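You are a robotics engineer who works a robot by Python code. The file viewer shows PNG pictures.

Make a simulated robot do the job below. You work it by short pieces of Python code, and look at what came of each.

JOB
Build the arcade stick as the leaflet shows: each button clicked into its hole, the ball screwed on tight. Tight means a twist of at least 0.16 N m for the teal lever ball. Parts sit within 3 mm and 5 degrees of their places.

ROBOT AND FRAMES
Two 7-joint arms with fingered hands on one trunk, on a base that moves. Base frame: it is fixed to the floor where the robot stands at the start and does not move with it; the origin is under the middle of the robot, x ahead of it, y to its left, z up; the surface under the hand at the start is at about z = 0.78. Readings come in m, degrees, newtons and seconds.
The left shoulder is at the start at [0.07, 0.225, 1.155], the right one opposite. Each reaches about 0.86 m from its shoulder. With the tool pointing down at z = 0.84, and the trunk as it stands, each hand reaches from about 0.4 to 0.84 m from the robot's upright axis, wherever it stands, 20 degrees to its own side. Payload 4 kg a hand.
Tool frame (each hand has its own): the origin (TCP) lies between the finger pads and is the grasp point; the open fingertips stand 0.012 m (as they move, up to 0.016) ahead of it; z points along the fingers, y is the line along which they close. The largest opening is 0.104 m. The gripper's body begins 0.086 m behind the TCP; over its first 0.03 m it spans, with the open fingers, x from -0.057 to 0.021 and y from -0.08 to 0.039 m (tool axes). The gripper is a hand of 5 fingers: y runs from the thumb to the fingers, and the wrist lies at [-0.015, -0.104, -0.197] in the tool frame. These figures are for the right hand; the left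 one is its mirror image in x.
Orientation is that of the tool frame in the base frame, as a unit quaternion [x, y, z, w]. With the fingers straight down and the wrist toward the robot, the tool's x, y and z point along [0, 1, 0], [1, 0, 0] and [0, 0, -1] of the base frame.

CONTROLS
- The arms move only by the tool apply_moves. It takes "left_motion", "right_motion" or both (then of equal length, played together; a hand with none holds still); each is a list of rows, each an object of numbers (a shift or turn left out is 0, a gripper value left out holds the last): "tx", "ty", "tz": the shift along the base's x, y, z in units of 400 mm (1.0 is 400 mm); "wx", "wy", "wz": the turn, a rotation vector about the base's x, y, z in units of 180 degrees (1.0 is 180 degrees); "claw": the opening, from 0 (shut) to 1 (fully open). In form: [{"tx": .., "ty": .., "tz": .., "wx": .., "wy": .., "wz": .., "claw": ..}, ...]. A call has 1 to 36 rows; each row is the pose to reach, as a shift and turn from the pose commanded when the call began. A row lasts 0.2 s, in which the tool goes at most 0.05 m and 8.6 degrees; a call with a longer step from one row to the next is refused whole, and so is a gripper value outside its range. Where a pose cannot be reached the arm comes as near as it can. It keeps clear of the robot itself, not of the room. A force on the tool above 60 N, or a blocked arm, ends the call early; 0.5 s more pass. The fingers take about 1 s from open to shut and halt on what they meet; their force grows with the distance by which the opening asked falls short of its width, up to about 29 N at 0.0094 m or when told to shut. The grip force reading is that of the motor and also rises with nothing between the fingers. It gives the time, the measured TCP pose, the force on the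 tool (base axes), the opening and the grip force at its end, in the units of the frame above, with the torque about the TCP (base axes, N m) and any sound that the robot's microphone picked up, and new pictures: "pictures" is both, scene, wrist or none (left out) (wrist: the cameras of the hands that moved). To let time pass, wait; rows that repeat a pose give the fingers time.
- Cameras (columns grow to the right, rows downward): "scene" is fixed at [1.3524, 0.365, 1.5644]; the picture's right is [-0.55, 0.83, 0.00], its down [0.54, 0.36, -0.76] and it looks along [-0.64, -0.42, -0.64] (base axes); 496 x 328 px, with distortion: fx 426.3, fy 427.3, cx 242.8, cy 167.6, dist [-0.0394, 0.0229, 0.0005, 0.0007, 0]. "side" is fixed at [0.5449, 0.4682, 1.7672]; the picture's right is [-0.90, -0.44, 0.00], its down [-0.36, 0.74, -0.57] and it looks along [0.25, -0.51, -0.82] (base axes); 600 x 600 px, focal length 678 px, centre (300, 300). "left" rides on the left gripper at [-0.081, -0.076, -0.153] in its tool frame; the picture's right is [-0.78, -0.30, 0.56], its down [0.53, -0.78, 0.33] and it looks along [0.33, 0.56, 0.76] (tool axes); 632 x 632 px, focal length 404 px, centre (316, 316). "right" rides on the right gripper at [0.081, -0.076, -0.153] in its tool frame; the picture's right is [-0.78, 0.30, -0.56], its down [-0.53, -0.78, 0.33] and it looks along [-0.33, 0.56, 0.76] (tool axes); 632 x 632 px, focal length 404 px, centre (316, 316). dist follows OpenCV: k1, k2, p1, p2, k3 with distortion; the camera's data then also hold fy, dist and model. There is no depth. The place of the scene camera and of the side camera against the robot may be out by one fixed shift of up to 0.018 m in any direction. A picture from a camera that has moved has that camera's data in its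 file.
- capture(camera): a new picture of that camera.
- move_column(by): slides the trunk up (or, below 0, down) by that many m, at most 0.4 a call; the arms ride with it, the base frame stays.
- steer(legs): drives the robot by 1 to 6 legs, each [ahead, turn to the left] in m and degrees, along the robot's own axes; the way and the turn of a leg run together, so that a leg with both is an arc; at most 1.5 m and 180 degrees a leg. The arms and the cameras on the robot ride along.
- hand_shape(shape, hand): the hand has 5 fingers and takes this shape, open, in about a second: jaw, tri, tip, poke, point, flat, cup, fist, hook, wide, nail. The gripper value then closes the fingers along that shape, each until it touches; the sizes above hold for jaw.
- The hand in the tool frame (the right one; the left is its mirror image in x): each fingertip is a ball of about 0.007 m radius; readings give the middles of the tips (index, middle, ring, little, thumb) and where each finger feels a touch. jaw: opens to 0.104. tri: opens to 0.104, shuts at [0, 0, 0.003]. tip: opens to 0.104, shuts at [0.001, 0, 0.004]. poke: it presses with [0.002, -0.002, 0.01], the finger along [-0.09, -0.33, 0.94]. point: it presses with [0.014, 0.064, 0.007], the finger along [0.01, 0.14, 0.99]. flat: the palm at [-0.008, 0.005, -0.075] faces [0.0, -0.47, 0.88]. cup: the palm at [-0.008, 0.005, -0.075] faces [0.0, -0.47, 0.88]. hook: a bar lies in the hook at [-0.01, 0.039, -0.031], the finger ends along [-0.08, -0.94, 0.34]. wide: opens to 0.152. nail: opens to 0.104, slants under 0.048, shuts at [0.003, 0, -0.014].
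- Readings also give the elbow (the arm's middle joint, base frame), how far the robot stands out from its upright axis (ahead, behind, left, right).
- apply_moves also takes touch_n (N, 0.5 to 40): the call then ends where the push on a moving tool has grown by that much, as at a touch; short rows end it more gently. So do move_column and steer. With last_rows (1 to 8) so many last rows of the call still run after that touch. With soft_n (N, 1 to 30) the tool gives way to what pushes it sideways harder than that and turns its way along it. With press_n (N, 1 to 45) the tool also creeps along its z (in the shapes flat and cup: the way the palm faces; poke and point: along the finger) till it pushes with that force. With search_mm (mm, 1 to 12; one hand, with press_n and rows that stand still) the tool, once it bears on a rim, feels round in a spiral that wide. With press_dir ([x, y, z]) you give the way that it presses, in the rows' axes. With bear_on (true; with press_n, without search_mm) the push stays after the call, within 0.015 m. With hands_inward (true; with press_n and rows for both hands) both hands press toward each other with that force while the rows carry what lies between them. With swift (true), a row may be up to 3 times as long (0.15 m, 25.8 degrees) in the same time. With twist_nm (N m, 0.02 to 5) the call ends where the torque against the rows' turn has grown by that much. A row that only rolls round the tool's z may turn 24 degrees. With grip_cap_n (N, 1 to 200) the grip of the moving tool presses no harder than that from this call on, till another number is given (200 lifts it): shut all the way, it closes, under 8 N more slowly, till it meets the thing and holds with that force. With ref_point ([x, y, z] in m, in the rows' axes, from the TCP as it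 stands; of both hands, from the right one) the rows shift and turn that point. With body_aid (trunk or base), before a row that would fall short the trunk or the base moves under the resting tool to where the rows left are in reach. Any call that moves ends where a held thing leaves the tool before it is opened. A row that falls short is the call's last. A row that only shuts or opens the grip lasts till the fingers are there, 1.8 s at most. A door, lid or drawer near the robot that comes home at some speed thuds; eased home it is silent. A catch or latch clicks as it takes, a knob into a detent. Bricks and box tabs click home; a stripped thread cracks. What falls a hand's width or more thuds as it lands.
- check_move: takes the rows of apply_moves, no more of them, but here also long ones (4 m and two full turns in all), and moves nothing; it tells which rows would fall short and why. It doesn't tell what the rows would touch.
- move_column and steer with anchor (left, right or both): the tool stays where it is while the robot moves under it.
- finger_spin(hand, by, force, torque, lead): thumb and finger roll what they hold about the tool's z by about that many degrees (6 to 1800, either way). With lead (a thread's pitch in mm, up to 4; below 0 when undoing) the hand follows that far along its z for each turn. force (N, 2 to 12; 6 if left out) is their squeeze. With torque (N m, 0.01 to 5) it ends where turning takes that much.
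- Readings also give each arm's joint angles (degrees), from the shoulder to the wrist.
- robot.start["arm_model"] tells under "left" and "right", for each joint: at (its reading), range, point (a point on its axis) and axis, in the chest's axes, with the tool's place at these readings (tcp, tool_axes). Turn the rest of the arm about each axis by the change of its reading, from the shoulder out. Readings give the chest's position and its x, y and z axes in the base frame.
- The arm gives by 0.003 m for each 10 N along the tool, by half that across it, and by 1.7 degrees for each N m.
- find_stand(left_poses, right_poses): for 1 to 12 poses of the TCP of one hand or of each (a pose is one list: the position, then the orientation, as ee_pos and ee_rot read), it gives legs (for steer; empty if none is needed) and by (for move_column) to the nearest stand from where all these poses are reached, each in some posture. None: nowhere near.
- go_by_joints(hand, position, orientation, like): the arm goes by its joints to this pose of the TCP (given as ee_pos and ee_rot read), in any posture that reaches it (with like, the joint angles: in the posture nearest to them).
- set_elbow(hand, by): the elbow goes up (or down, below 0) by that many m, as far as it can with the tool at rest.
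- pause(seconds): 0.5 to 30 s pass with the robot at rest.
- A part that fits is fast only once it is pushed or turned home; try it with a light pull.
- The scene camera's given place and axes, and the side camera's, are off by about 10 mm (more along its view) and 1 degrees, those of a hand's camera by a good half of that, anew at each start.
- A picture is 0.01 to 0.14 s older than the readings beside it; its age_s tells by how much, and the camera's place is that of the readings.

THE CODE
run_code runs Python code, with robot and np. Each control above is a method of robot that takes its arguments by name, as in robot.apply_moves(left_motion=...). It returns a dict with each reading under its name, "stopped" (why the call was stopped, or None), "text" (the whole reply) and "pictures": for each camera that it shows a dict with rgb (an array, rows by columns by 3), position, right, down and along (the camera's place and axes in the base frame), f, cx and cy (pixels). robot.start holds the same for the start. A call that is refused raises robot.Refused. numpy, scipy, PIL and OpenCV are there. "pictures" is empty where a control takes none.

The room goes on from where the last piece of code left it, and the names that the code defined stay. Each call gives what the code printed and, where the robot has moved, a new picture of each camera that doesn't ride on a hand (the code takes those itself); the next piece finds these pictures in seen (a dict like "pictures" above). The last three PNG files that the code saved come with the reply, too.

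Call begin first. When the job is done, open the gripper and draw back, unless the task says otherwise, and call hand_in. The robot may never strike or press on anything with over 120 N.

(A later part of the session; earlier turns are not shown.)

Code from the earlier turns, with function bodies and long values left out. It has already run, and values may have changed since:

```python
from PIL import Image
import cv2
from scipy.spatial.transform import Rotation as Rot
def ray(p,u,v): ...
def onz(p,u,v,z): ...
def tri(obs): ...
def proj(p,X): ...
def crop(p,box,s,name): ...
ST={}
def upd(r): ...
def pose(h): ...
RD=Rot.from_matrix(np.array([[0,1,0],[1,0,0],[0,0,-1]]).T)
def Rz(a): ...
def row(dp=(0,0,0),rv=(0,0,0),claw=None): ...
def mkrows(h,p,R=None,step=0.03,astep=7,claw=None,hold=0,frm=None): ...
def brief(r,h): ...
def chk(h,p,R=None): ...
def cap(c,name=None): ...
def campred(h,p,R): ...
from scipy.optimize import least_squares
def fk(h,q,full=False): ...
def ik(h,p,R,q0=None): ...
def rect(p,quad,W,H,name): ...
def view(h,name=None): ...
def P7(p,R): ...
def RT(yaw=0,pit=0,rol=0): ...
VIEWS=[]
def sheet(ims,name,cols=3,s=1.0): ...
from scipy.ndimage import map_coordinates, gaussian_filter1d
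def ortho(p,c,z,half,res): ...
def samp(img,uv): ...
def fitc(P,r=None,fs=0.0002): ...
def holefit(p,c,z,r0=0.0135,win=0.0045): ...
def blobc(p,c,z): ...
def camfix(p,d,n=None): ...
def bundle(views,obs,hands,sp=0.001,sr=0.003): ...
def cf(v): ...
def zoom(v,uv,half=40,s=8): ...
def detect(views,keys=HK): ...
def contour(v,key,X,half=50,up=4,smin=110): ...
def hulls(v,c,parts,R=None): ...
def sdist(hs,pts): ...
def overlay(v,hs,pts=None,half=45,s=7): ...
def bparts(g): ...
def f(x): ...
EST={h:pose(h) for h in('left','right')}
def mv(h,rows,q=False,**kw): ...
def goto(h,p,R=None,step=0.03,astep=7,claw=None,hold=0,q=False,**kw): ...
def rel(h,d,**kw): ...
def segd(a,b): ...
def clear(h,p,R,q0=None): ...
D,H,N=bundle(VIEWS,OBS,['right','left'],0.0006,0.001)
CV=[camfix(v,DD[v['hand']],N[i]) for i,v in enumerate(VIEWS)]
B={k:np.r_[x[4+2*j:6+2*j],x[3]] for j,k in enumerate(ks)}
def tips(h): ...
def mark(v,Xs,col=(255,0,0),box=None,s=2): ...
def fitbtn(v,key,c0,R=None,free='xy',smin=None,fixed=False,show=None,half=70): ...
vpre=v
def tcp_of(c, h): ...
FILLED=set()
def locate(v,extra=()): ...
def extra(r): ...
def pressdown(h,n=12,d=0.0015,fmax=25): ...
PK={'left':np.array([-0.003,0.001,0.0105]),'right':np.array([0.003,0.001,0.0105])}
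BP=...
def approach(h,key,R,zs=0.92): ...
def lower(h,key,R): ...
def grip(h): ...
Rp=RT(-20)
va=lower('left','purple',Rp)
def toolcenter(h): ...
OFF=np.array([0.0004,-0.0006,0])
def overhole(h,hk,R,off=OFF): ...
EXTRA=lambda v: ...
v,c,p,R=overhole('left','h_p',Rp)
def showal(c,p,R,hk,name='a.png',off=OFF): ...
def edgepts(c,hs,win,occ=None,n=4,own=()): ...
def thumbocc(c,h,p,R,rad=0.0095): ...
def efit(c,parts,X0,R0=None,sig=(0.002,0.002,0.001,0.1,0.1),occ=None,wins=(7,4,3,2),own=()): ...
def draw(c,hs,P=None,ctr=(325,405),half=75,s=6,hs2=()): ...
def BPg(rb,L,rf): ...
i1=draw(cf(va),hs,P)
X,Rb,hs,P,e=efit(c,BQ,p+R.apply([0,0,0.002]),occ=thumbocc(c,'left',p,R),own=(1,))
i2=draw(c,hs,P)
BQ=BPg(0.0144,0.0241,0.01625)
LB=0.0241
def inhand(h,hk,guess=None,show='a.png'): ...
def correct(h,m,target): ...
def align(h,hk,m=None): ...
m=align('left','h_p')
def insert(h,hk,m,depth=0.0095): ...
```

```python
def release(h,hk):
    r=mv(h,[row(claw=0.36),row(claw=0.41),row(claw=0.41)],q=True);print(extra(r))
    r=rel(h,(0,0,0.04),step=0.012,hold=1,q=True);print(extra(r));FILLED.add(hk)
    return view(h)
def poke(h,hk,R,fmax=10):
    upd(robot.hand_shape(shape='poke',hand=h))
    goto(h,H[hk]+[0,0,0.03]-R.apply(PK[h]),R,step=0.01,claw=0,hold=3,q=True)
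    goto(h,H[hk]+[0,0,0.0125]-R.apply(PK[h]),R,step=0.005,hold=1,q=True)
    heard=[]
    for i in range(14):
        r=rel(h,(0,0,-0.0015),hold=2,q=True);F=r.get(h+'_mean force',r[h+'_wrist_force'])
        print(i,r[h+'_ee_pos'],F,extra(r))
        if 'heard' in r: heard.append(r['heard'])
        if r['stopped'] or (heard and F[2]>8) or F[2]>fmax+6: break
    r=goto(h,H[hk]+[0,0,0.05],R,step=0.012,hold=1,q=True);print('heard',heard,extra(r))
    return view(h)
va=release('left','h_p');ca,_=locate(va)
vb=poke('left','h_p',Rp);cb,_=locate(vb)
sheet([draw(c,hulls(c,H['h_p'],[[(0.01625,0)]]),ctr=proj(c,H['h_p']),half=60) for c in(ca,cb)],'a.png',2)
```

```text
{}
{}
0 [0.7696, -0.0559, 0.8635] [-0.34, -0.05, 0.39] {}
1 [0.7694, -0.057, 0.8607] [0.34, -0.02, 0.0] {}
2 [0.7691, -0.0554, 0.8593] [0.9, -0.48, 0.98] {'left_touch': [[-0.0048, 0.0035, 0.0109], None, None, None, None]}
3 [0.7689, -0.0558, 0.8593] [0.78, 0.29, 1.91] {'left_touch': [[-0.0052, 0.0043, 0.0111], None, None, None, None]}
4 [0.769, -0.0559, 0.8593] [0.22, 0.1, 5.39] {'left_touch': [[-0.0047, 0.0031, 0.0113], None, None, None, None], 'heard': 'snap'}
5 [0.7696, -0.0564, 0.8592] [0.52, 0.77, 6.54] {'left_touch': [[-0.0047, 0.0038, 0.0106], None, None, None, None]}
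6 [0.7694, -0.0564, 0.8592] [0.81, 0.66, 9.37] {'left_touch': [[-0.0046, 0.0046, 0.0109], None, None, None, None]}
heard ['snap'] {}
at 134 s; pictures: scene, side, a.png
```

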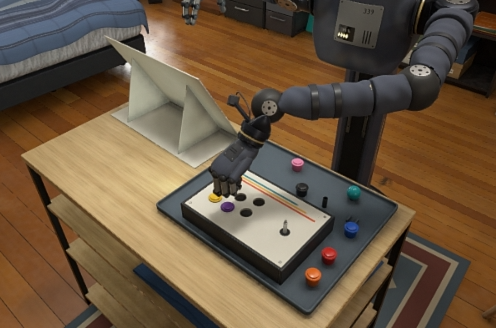

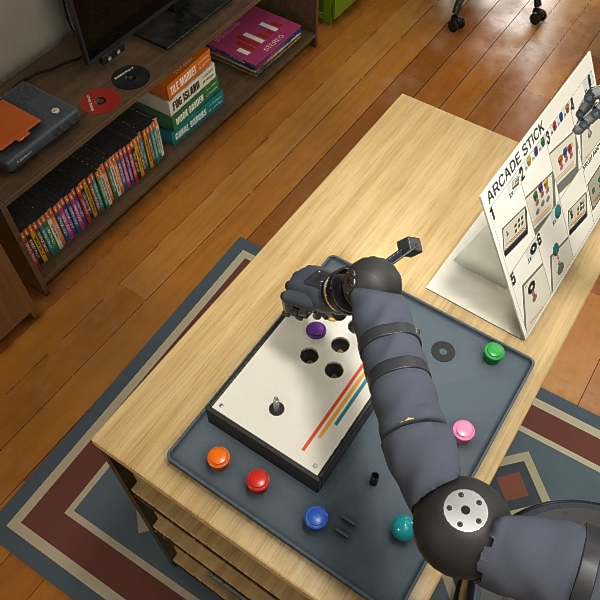

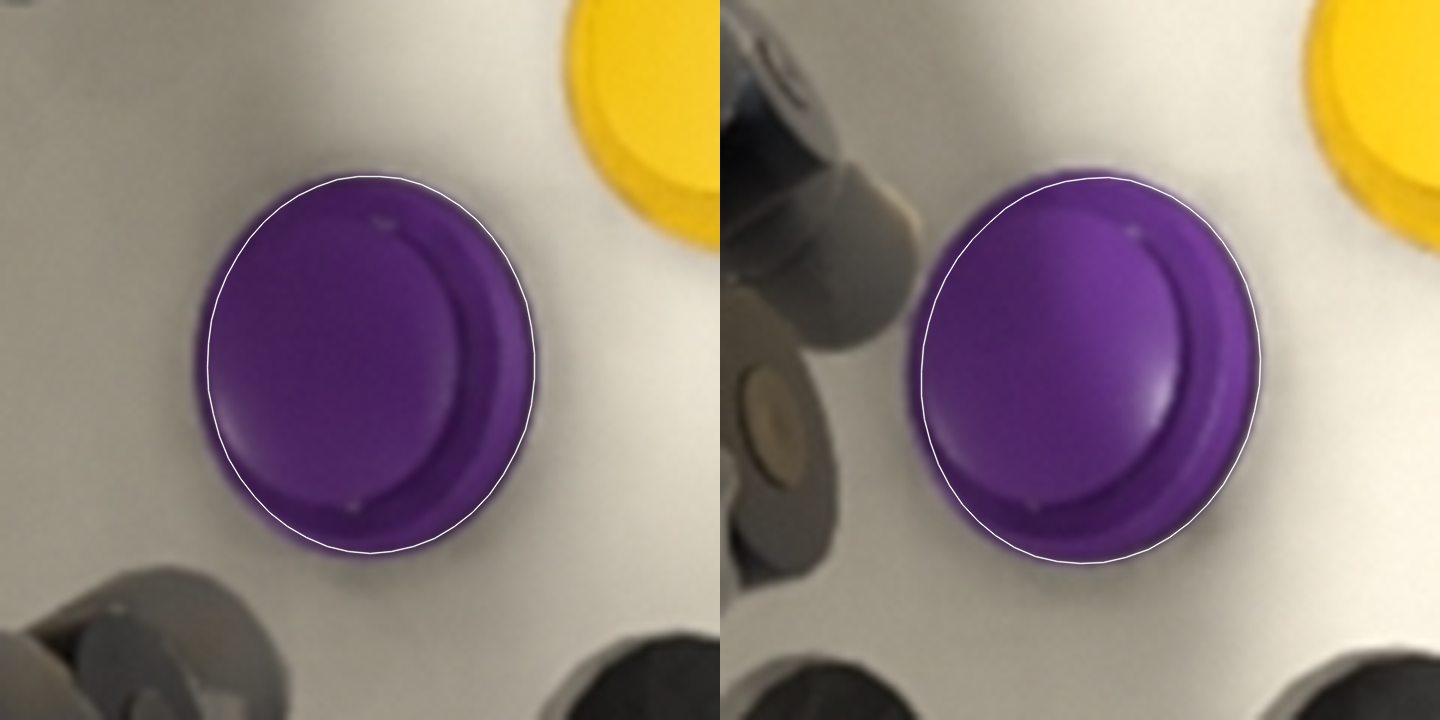

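```python
PK={'left':np.array([-0.004,0.003,0.0108]),'right':np.array([0.004,0.003,0.0108])}
def lower(h,key,R,zt=0.0025):
    r=goto(h,B[key]+[0,0,zt],R,step=0.006,hold=2,touch_n=4,q=True)
    assert not r['stopped']
    for it in range(2):
        v=view(h);c=cf(v);p,Rr=tcp_of(c,h)
        X,Rb,hs,P,e=efit(c,BQ,B[key],sig=(0.003,0.003,0.002,0.005,0.005),own=(1,))
        t=Rr.inv().apply(X-p);print('button in tool',t.round(4),round(e,2),'X',X.round(4),'tcp',p.round(4),EST[h][0].round(4))
        if it==0:
            d=Rr.apply(t-np.array([0,-0.0003,zt]));d[2]=0.5*d[2]+0.5*(B[key][2]+zt-EST[h][0][2])
            rel(h,d,hold=2,q=True)
    return draw(c,hs,P,half=100,s=4)
v,X=approach('left','green',Rp)
Image.fromarray(mark(v,list(tips('left')[[0,1,4]])+[B['green']],box=(100,100,632,632),s=1.6)).save('a.png')
assert np.linalg.norm((X-B['green'])[:2])<0.003
Image.fromarray(lower('left','green',Rp)).save('b.png')
```

```text
seen [ 0.496  -0.1674  0.813 ] 0.8 model [ 0.4975 -0.1654  0.813 ] tcp [ 0.4964 -0.1665  0.8616] [ 0.4972 -0.1654  0.8629] [72.4, -3.1, -92.9, 103.0, 35.6, -88.9, 85.4] [0.472, 0.188, 1.0488]
button in tool [-0.0011  0.0004  0.0015] 0.25 X [ 0.4975 -0.1655  0.813 ] tcp [ 0.4975 -0.1643  0.8144] [ 0.4977 -0.1656  0.815 ]
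button in tool [ 0.0004 -0.0003  0.0018] 0.26 X [ 0.497  -0.1656  0.8133] tcp [ 0.4971 -0.1661  0.8151] [ 0.4978 -0.1668  0.8156]
at 143 s; pictures: scene, side, a.png, b.png
```

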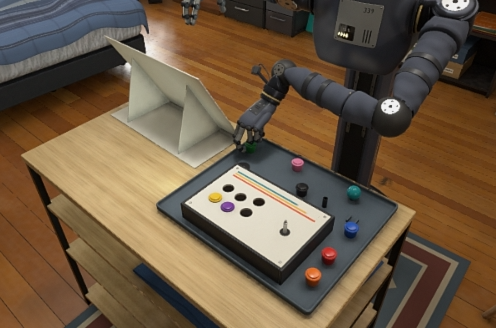

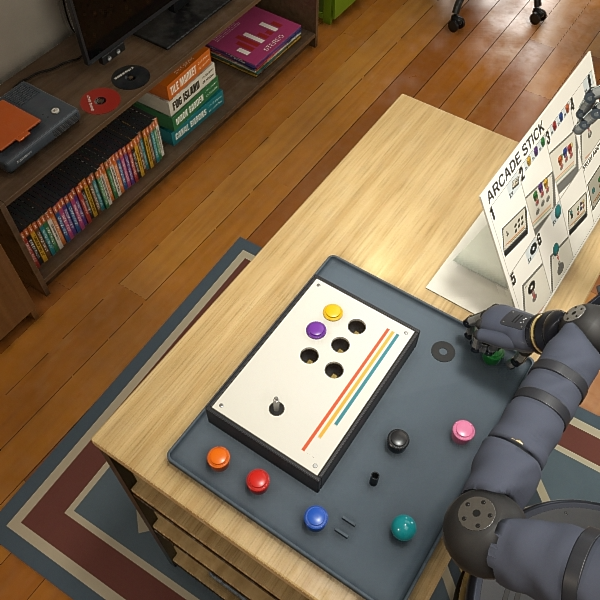

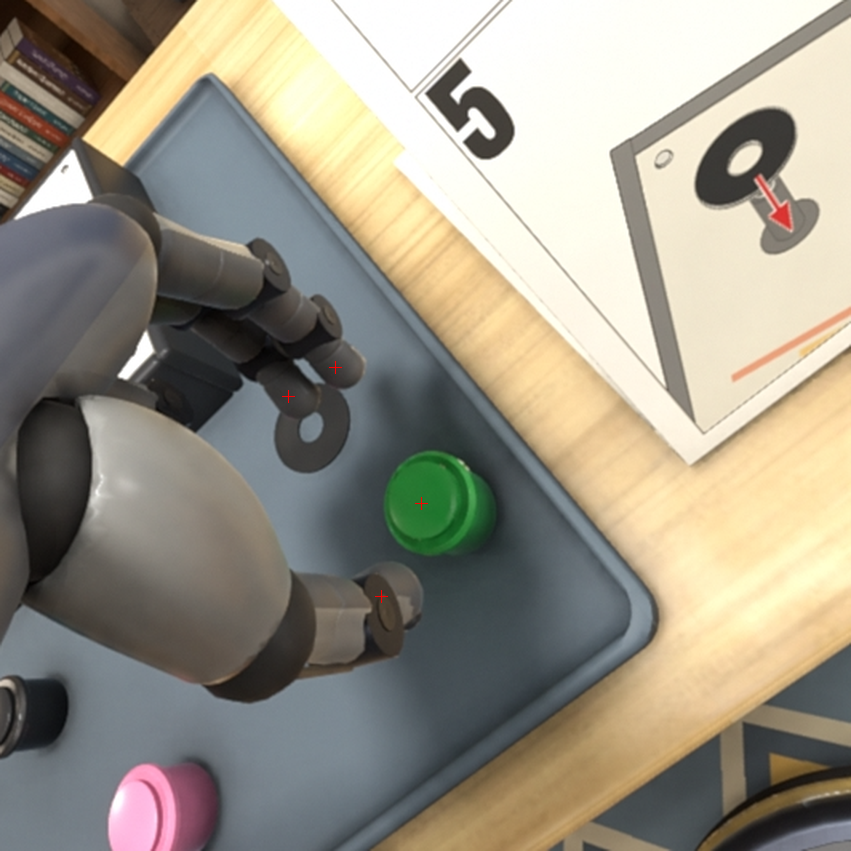

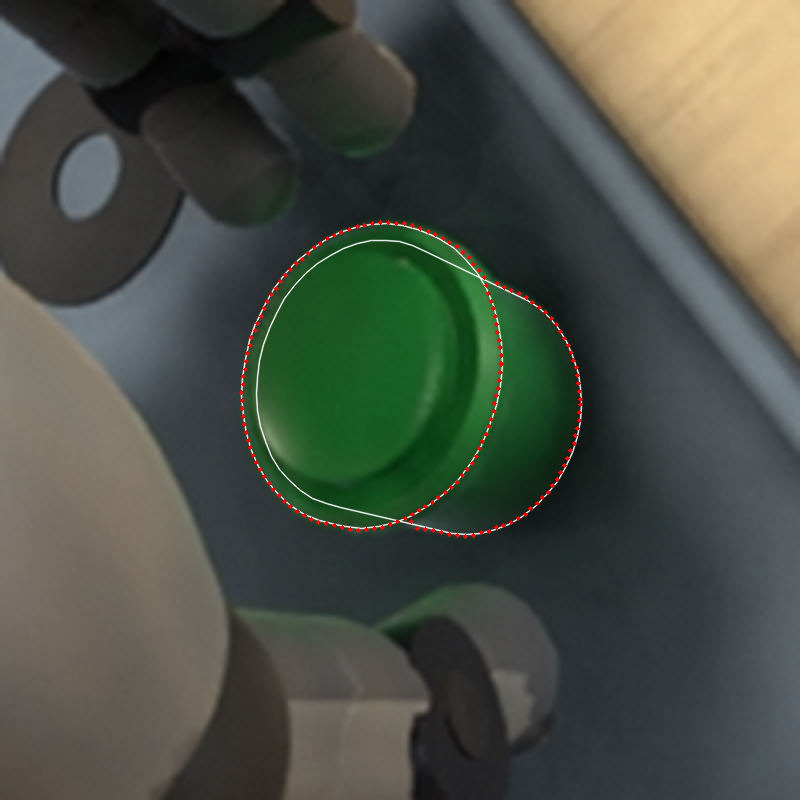

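```python
vb=grip('left')
def overhole(h,hk,R,off=OFF):
    rel(h,(0,0,0.915-EST[h][0][2]),step=0.015,q=True)
    goto(h,H[hk]+[0,0,0.075]-R.apply(off),R,step=0.02,astep=5,q=True)
    r=goto(h,H[hk]+[0,0,0.036]-R.apply(off),R,step=0.01,hold=2,q=True);print(r[h+'_width'],extra(r),r[h+'_joint angles'])
overhole('left','h_g',Rp)
m=align('left','h_g')
```

```text
left t 145.3 stop None pos [0.4973, -0.1669, 0.8148] rot [0.82, 0.572, -0.002, 0.001] F [-0.1, 0.3, -0.6] M [-0.01, -0.02, 0.02] w 0.0261 g 7.8
    left_mean force : [0.04, -0.17, -0.15]
    left_touch : [[-0.0058, 0.0156, 0.0041], [0.0072, 0.0149, 0.0044], None, None, [-0.0002, -0.0165, 0.0027]]
    right_mean force : [0.06, -0.05, -0.07]
    left joints allow a turn about the tool's z of : [150.0, -50.0]
left t 146.5 stop None pos [0.4964, -0.1674, 0.84] rot [0.82, 0.572, -0.001, 0.0] F [0.4, -0.4, 0.4] M [0.0, 0.01, 0.0] w 0.0261 g 7.8
    left_touch : [[-0.0062, 0.015, 0.0047], [0.0067, 0.0155, 0.0039], None, None, [0.0002, -0.018, 0.003]]
    left joints allow a turn about the tool's z of : [150.0, -50.0]
0.0265 {'left_touch': [[-0.007, 0.0152, 0.0037], [0.0074, 0.0147, 0.0039], None, None, [0.0, -0.0164, 0.003]]} [76.4, 12.9, -81.8, 69.6, 52.3, -60.7, 41.9]
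holes 3 tcp [ 0.7608 -0.0139  0.8771] in tool [0.0004 0.0001 0.0032] tilt [-0.4  1. ] fit 0.24 bottom-hole [ 0.0017 -0.0005  0.0098]
holes 3 tcp [ 0.7592 -0.0134  0.8724] in tool [0.0003 0.0003 0.0033] tilt [-0.1 -0.9] fit 0.23 bottom-hole [0.0001 0.0007 0.005 ]
holes 3 tcp [ 0.7594 -0.0136  0.8721] in tool [0.0003 0.0002 0.0033] tilt [-0.1  0.1] fit 0.23 bottom-hole [0.0003 0.0001 0.0046]
at 155 s; pictures: scene, side, a.png
```

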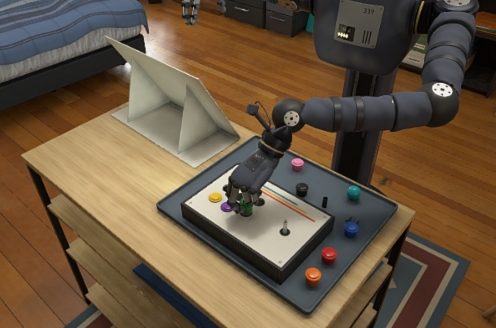

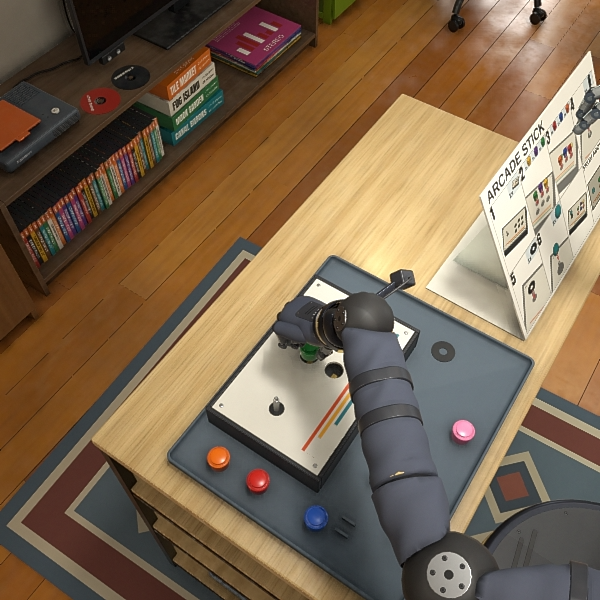

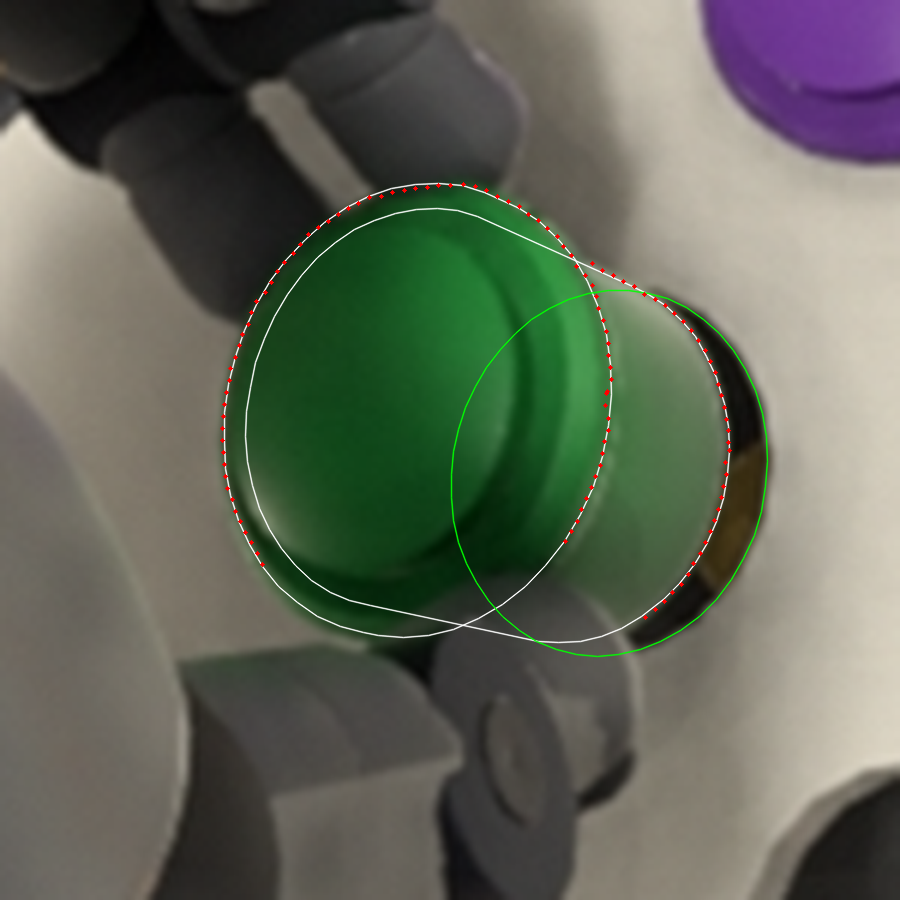

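```python
def finish(h,hk,m,R):
    r=rel(h,(0,0,H[hk][2]-0.0105-m['bot'][2]),step=0.0015,hold=2,touch_n=3)
    v0=view(h);c0,_=locate(v0,EXTRA(v0));i0=draw(c0,hulls(c0,H[hk],[[(0.0147,0)]]),ctr=proj(c0,H[hk]),half=55)
    Image.fromarray(i0).save('a.png')
    F=r.get(h+'_mean force',r[h+'_wrist_force'])
    assert not r['stopped'] and F[2]<1.5
    va=release(h,hk);ca,_=locate(va,EXTRA(va))
    X,Rb,hs,P,e=efit(ca,BQ[1:],H[hk]+[0,0,0.0015],sig=(0.0003,0.0003,0.005,0.02,0.02));print('rest',(X-H[hk]).round(4),e)
    i1=draw(ca,hs,P,ctr=proj(ca,H[hk]),half=55);sheet([i0,i1],'a.png',2)
    assert abs(X[2]-H[hk][2]-0.0015)<0.002
    vb=poke(h,hk,R);cb,_=locate(vb,EXTRA(vb))
    sheet([i0,i1,draw(cb,hulls(cb,H[hk],[[(0.01625,0)]]),ctr=proj(cb,H[hk]),half=55)],'a.png',3)
finish('left','h_g',m,Rp)
```

```text
left t 157.5 stop None pos [0.7585, -0.0144, 0.855] rot [0.819, 0.574, -0.001, -0.004] F [0.2, -0.3, 0.7] M [-0.03, -0.03, -0.01] w 0.0263 g 7.5
    left_mean force : [0.97, -0.55, 0.32]
    left_touch : [[-0.0071, 0.0147, 0.0038], [0.0061, 0.0157, 0.0039], None, None, [0.0008, -0.0165, 0.0027]]
    right_mean force : [-0.18, 0.02, 0.37]
    left joints allow a turn about the tool's z of : [70.0, -80.0]
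{}
{}
rest [-0.0005 -0.0005  0.0025] 0.025586638109245996
0 [0.7579, -0.0101, 0.8616] [-0.21, 0.15, -0.16] {}
1 [0.7592, -0.0098, 0.8601] [-0.22, -0.41, 0.18] {}
2 [0.758, -0.0078, 0.8586] [0.11, -0.23, 0.84] {'left_touch': [[-0.0054, 0.0027, 0.0105], None, None, None, None]}
3 [0.7585, -0.0076, 0.8588] [0.21, 0.86, 4.12] {'left_touch': [[-0.0049, 0.0034, 0.0107], None, None, None, None], 'heard': 'snap'}
4 [0.7585, -0.0085, 0.8588] [0.08, -0.23, 5.43] {'left_touch': [[-0.0045, 0.0026, 0.0096], None, None, None, None]}
5 [0.7582, -0.0085, 0.8588] [-0.19, 1.57, 7.18] {'left_touch': [[-0.0055, 0.0033, 0.0099], None, None, None, None]}
6 [0.7584, -0.0086, 0.8591] [-1.55, 2.3, 9.04] {'left_touch': [[-0.0053, 0.0027, 0.0109], None, None, None, None]}
heard ['snap'] {}
at 171 s; pictures: scene, side, a.png
```

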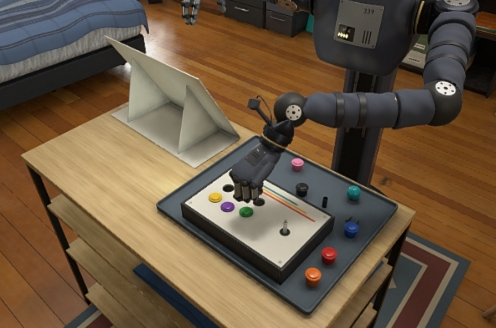

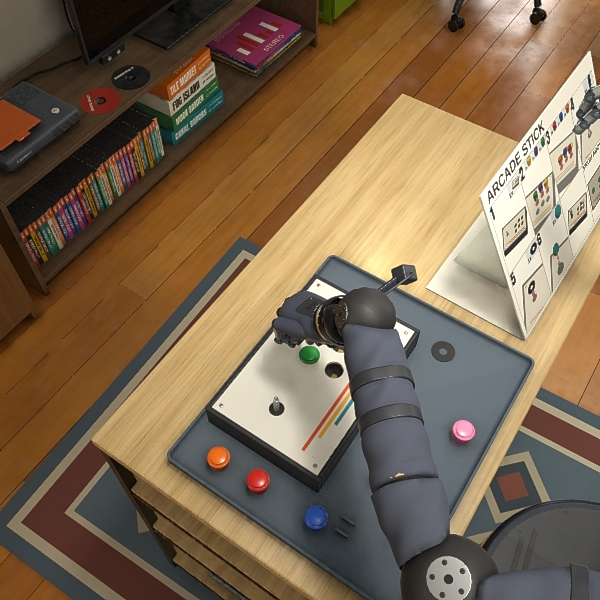

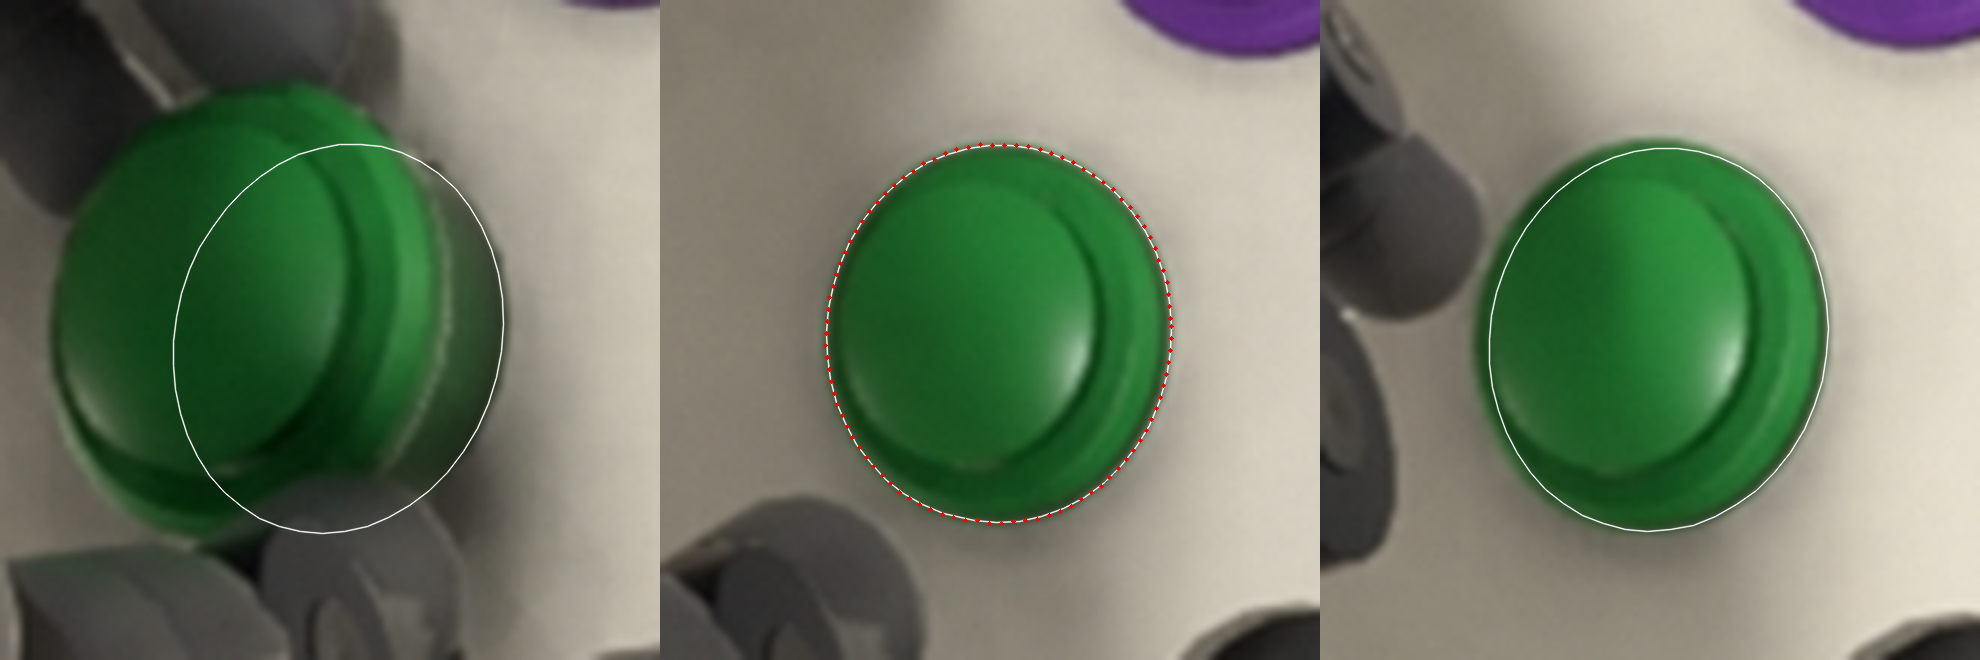

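```python
BX={}
def seatfit(c,k,X0):
    uv=proj(c,X0)
    if uv.min()<45 or uv.max()>587: return None
    X,Rb,hs,P,e=efit(c,BQ[1:],X0,sig=(0.003,0.003,0.00005,0.001,0.001),wins=(5,3,2))
    d=np.abs(sdist(hs,P));per=np.linalg.norm(np.diff(np.r_[hs[0],hs[0][:1]],axis=0),axis=1).sum()/2
    return X if (d<0.6).sum()/per>0.8 else None
def register(views):
    acc={}
    for v in views:
        c,n=locate(v,EXTRA(v))
        for k in FILLED:
            if k in BX: continue
            X=seatfit(c,k,H[k]+[0,0,0.0016])
            if X is not None: acc.setdefault(k,[]).append(X)
    for k,a in acc.items(): BX[k]=np.mean(a,0);print(k,len(a),(np.array(a)-H[k]).round(4).tolist())
register(VIEWS[-2:])
def EXTRA(v):
    c=cf(v);o=[]
    for k,X0 in BX.items():
        X=seatfit(c,k,X0)
        if X is not None: o.append((X0,proj(c,X)))
    return o
def overhole(h,hk,R,off=OFF):
    rel(h,(0,0,0.935-EST[h][0][2]),step=0.015,q=True)
    goto(h,np.r_[H[hk][:2],0.935]-R.apply(off),R,step=0.02,astep=5,q=True)
    r=goto(h,H[hk]+[0,0,0.036]-R.apply(off),R,step=0.012,hold=2,q=True);print(r[h+'_width'],extra(r),r[h+'_joint angles'])
Rr_=RT(-10)
v,X=approach('left','red',Rr_,zs=0.93)
Image.fromarray(mark(v,list(tips('left')[[0,1,4]])+[B['red']],box=(100,100,632,632),s=1.6)).save('a.png')
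assert np.linalg.norm((X-B['red'])[:2])<0.003
Image.fromarray(lower('left','red',Rr_)).save('b.png')
```

```text
h_y 2 [[0.0002, -0.0001, 0.0016], [0.0003, -0.0001, 0.0016]]
h_g 2 [[-0.0001, -0.0003, 0.0016], [0.0, -0.0, 0.0016]]
h_p 2 [[0.0001, -0.0001, 0.0016], [0.0001, -0.0, 0.0016]]
seen [0.7439 0.1916 0.813 ] 0.64 model [0.7454 0.192  0.813 ] tcp [0.7446 0.1927 0.8611] [0.7453 0.1924 0.8626] [70.6, 40.6, -77.9, 85.7, 52.6, -58.1, 40.3] [0.4087, 0.4265, 1.0704]
button in tool [-0.0002 -0.0009  0.0018] 0.24 X [0.7446 0.191  0.8142] tcp [0.7455 0.191  0.816 ] [0.7456 0.1921 0.8153]
button in tool [-0.0004 -0.0009  0.0016] 0.24 X [0.7445 0.1909 0.8144] tcp [0.7454 0.1912 0.8161] [0.7452 0.192  0.8155]
at 180 s; pictures: scene, side, a.png, b.png
```

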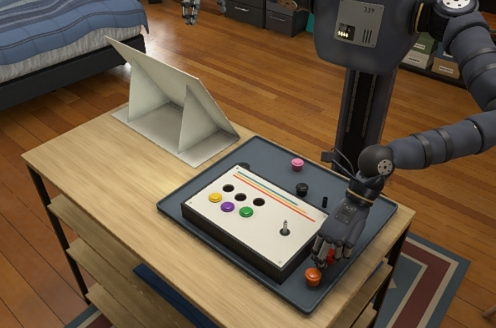

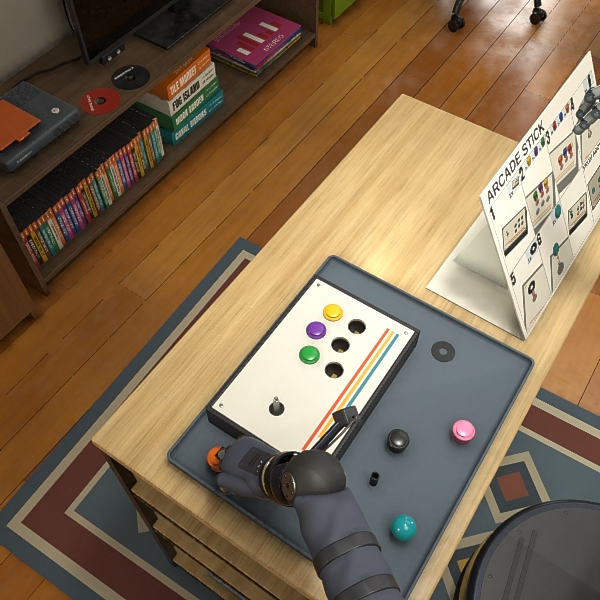

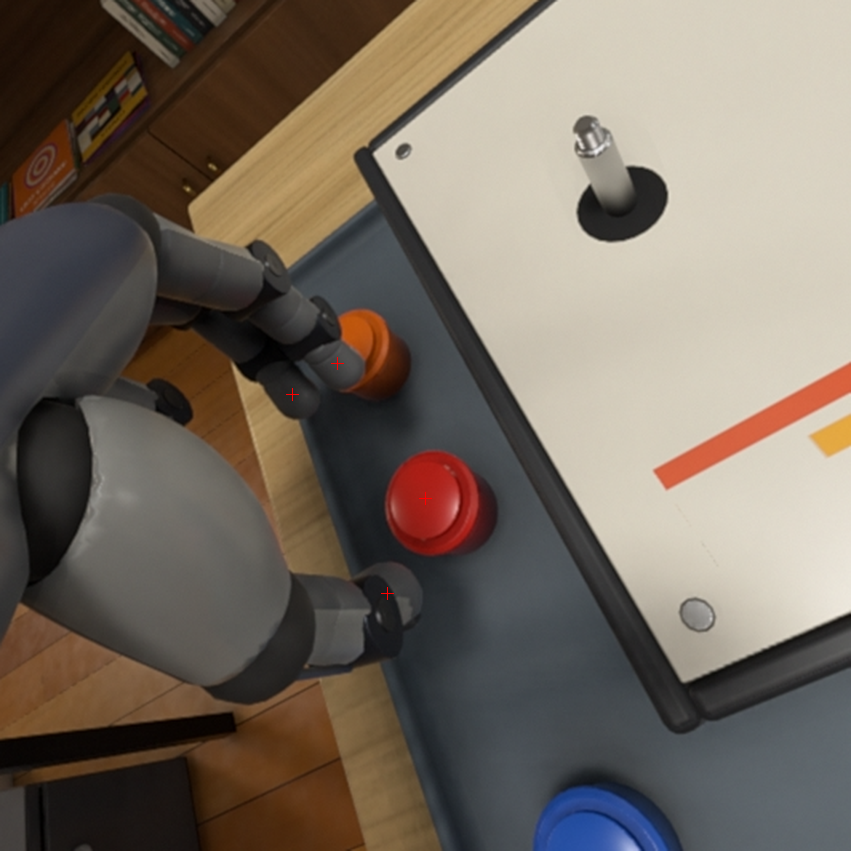

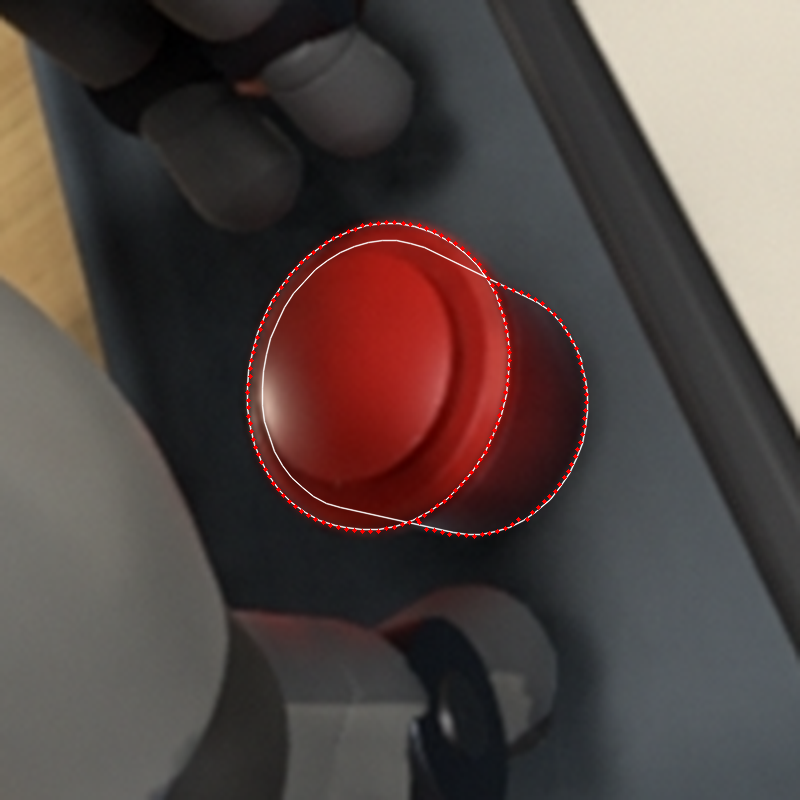

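```python
r=rel('left',(0,0,0.0005),q=True)
vb=grip('left')
Rn=RT(-55)
overhole('left','h_r',Rn)
m=align('left','h_r')
```

```text
left t 181.9 stop None pos [0.7452, 0.1912, 0.8171] rot [0.765, 0.644, -0.001, -0.001] F [-0.6, 0.1, -0.1] M [-0.01, -0.02, -0.01] w 0.0258 g 6.5
    left_mean force : [0.08, 0.03, 0.0]
    left_touch : [[-0.0057, 0.0139, 0.0045], [0.0069, 0.0142, 0.0033], None, None, [0.0006, -0.0181, 0.0036]]
    right_mean force : [0.15, -0.32, 0.02]
    left joints allow a turn about the tool's z of : [90.0, -120.0]
left t 183.1 stop None pos [0.7459, 0.1928, 0.8383] rot [0.765, 0.644, -0.001, -0.001] F [-0.3, 0.1, -0.1] M [0.01, 0.01, 0.05] w 0.0257 g 7.3
    left_touch : [[-0.0061, 0.0143, 0.0039], [0.0064, 0.0141, 0.0028], None, None, [-0.0001, -0.0169, 0.004]]
    left joints allow a turn about the tool's z of : [90.0, -120.0]
0.025 {'left_touch': [[-0.006, 0.0136, 0.0046], [0.0062, 0.0136, 0.0036], None, None, [-0.0004, -0.018, 0.0047]]} [74.7, 6.8, -79.4, 65.0, 71.7, -54.3, 1.4]
holes 0 tcp [ 0.7127 -0.0951  0.8772] in tool [ 0.0005 -0.0006  0.0058] tilt [-3.3  1.2] fit 0.24 bottom-hole [0.0013 0.0008 0.0072]
holes 1 tcp [ 0.7135 -0.0975  0.8739] in tool [ 0.0009 -0.0007  0.0061] tilt [-0.8  0.7] fit 0.23 bottom-hole [ 0.001  -0.001   0.0036]
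holes 1 tcp [ 0.7147 -0.0958  0.8747] in tool [ 0.001  -0.0007  0.0062] tilt [0.3 0.4] fit 0.24 bottom-hole [0.0016 0.0009 0.0043]
holes 1 tcp [ 0.7126 -0.0977  0.8761] in tool [ 0.0009 -0.0007  0.0062] tilt [-0.  -0.5] fit 0.25 bottom-hole [-0.0003 -0.0005  0.0058]
at 192 s; pictures: scene, side, a.png
```

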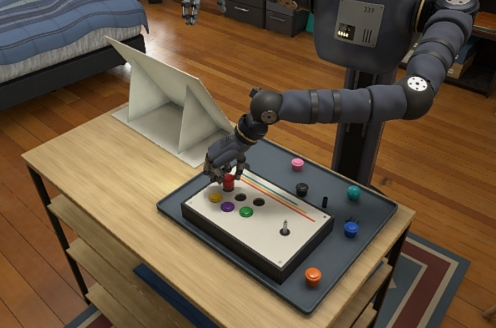

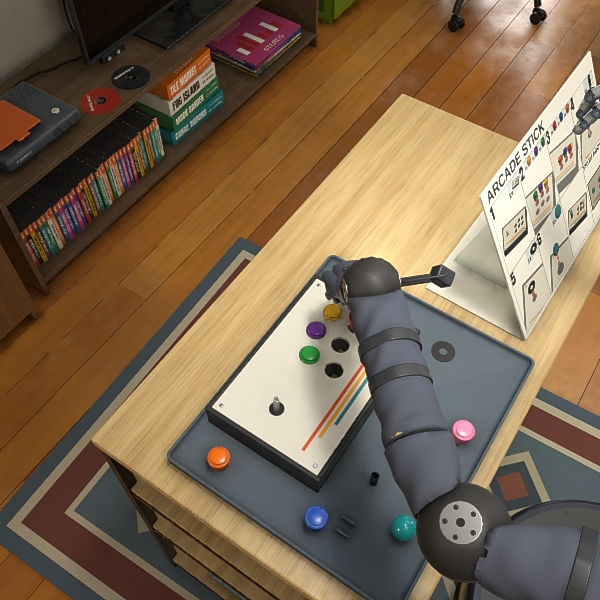

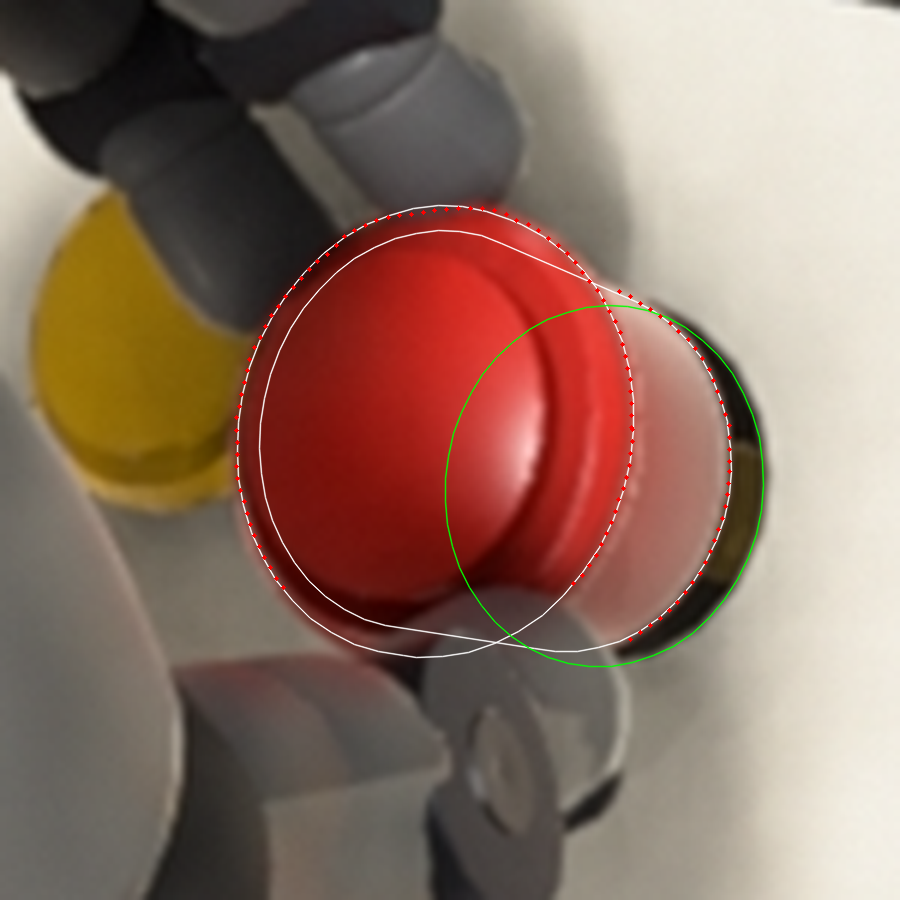

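```python
finish('left','h_r',m,RT(-30))
```

```text
left t 194.5 stop stopped in row 9 (left hand): the force on the tool changed by as much as was asked; the commanded pose now lies on the row's line, as far along as the tool got pos [0.7127, -0.0986, 0.8698] rot [0.953, 0.3, -0.026, -0.029] F [-0.2, -0.2, -0.3] M [0.03, -0.02, 0.0] w 0.0256 g 8.0
    left_touch : [[-0.0058, 0.0143, 0.0056], [0.0076, 0.0146, 0.0037], None, None, [-0.0002, -0.0165, 0.0056]]
    left joints allow a turn about the tool's z of : [40.0, -90.0]
    stopped in row 9 (left hand) : the force on the tool changed by as much as was asked; the commanded pose now lies on the row's line, as far along as the tool got
numpy/_core/fromnumeric.py:3860: RuntimeWarning: Mean of empty slice.
  return _methods._mean(a, axis=axis, dtype=dtype,
numpy/_core/_methods.py:144: RuntimeWarning: invalid value encountered in scalar divide
  ret = ret.dtype.type(ret / rcount)
Traceback (most recent call last):
  File "code40", line 4, in finish
    v0=view(h);c0,_=locate(v0,EXTRA(v0));i0=draw(c0,hulls(c0,H[hk],[[(0.0147,0)]]),ctr=proj(c0,H[hk]),half=55)
                              ~~~~~^^^^
  File "code41", line 22, in EXTRA
    X=seatfit(c,k,X0)
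  File "code41", line 7, in seatfit
    d=np.abs(sdist(hs,P));per=np.linalg.norm(np.diff(np.r_[hs[0],hs[0][:1]],axis=0),axis=1).sum()/2
             ~~~~~^^^^^^
  File "code17", line 41, in sdist
    ds.append((pts@n.T-(n*h).sum(1)).max(1))
               ~~~^~~~
ValueError: matmul: Input operand 1 has a mismatch in its core dimension 0, with gufunc signature (n?,k),(k,m?)->(n?,m?) (size 2 is different from 0)
at 194 s; pictures: scene, side
```

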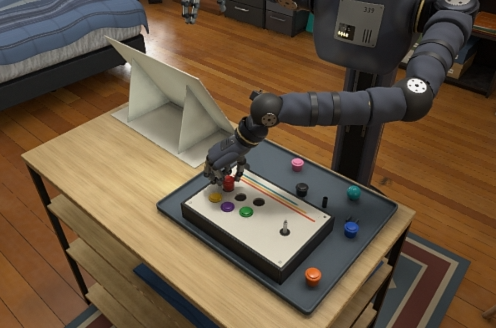

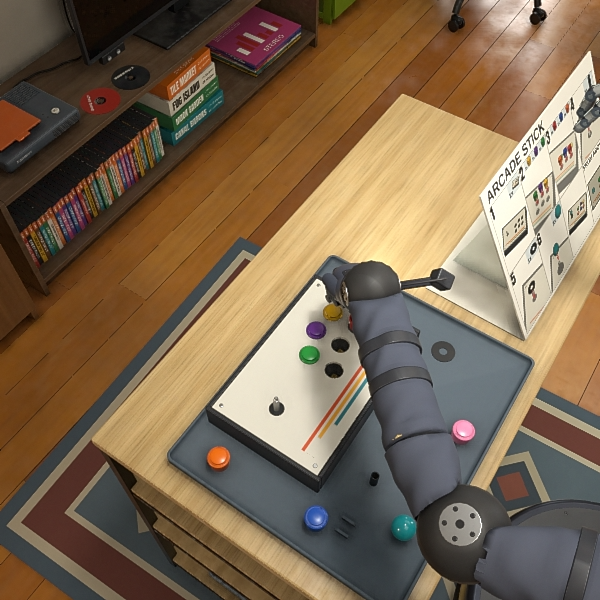

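```python
vstop=VIEWS[-1]
r=rel('left',(0,0,0.004),hold=1)
_sf=seatfit
def seatfit(c,k,X0):
    try: return _sf(c,k,X0)
    except Exception: return None
ZP=H['h_g'][2]
ctr=np.array([0.735,0.0])
o1=ortho(CV[3],ctr,ZP,0.19,0.0004);o2=ortho(CV[15],ctr,ZP,0.19,0.0004)
sheet([o1,o2],'a.png',2)
Image.fromarray(vstop['rgb']).save('b.png')
```

```text
left t 195.0 stop None pos [0.7116, -0.097, 0.8734] rot [0.953, 0.3, -0.026, -0.029] F [0.4, 0.2, -0.1] M [-0.02, -0.02, -0.01] w 0.0256 g 8.0
    left_touch : [[-0.0058, 0.0151, 0.0054], [0.0069, 0.014, 0.0036], None, None, [-0.0003, -0.0168, 0.0043]]
    left joints allow a turn about the tool's z of : [40.0, -90.0]
at 195 s; pictures: scene, side, a.png, b.png
```

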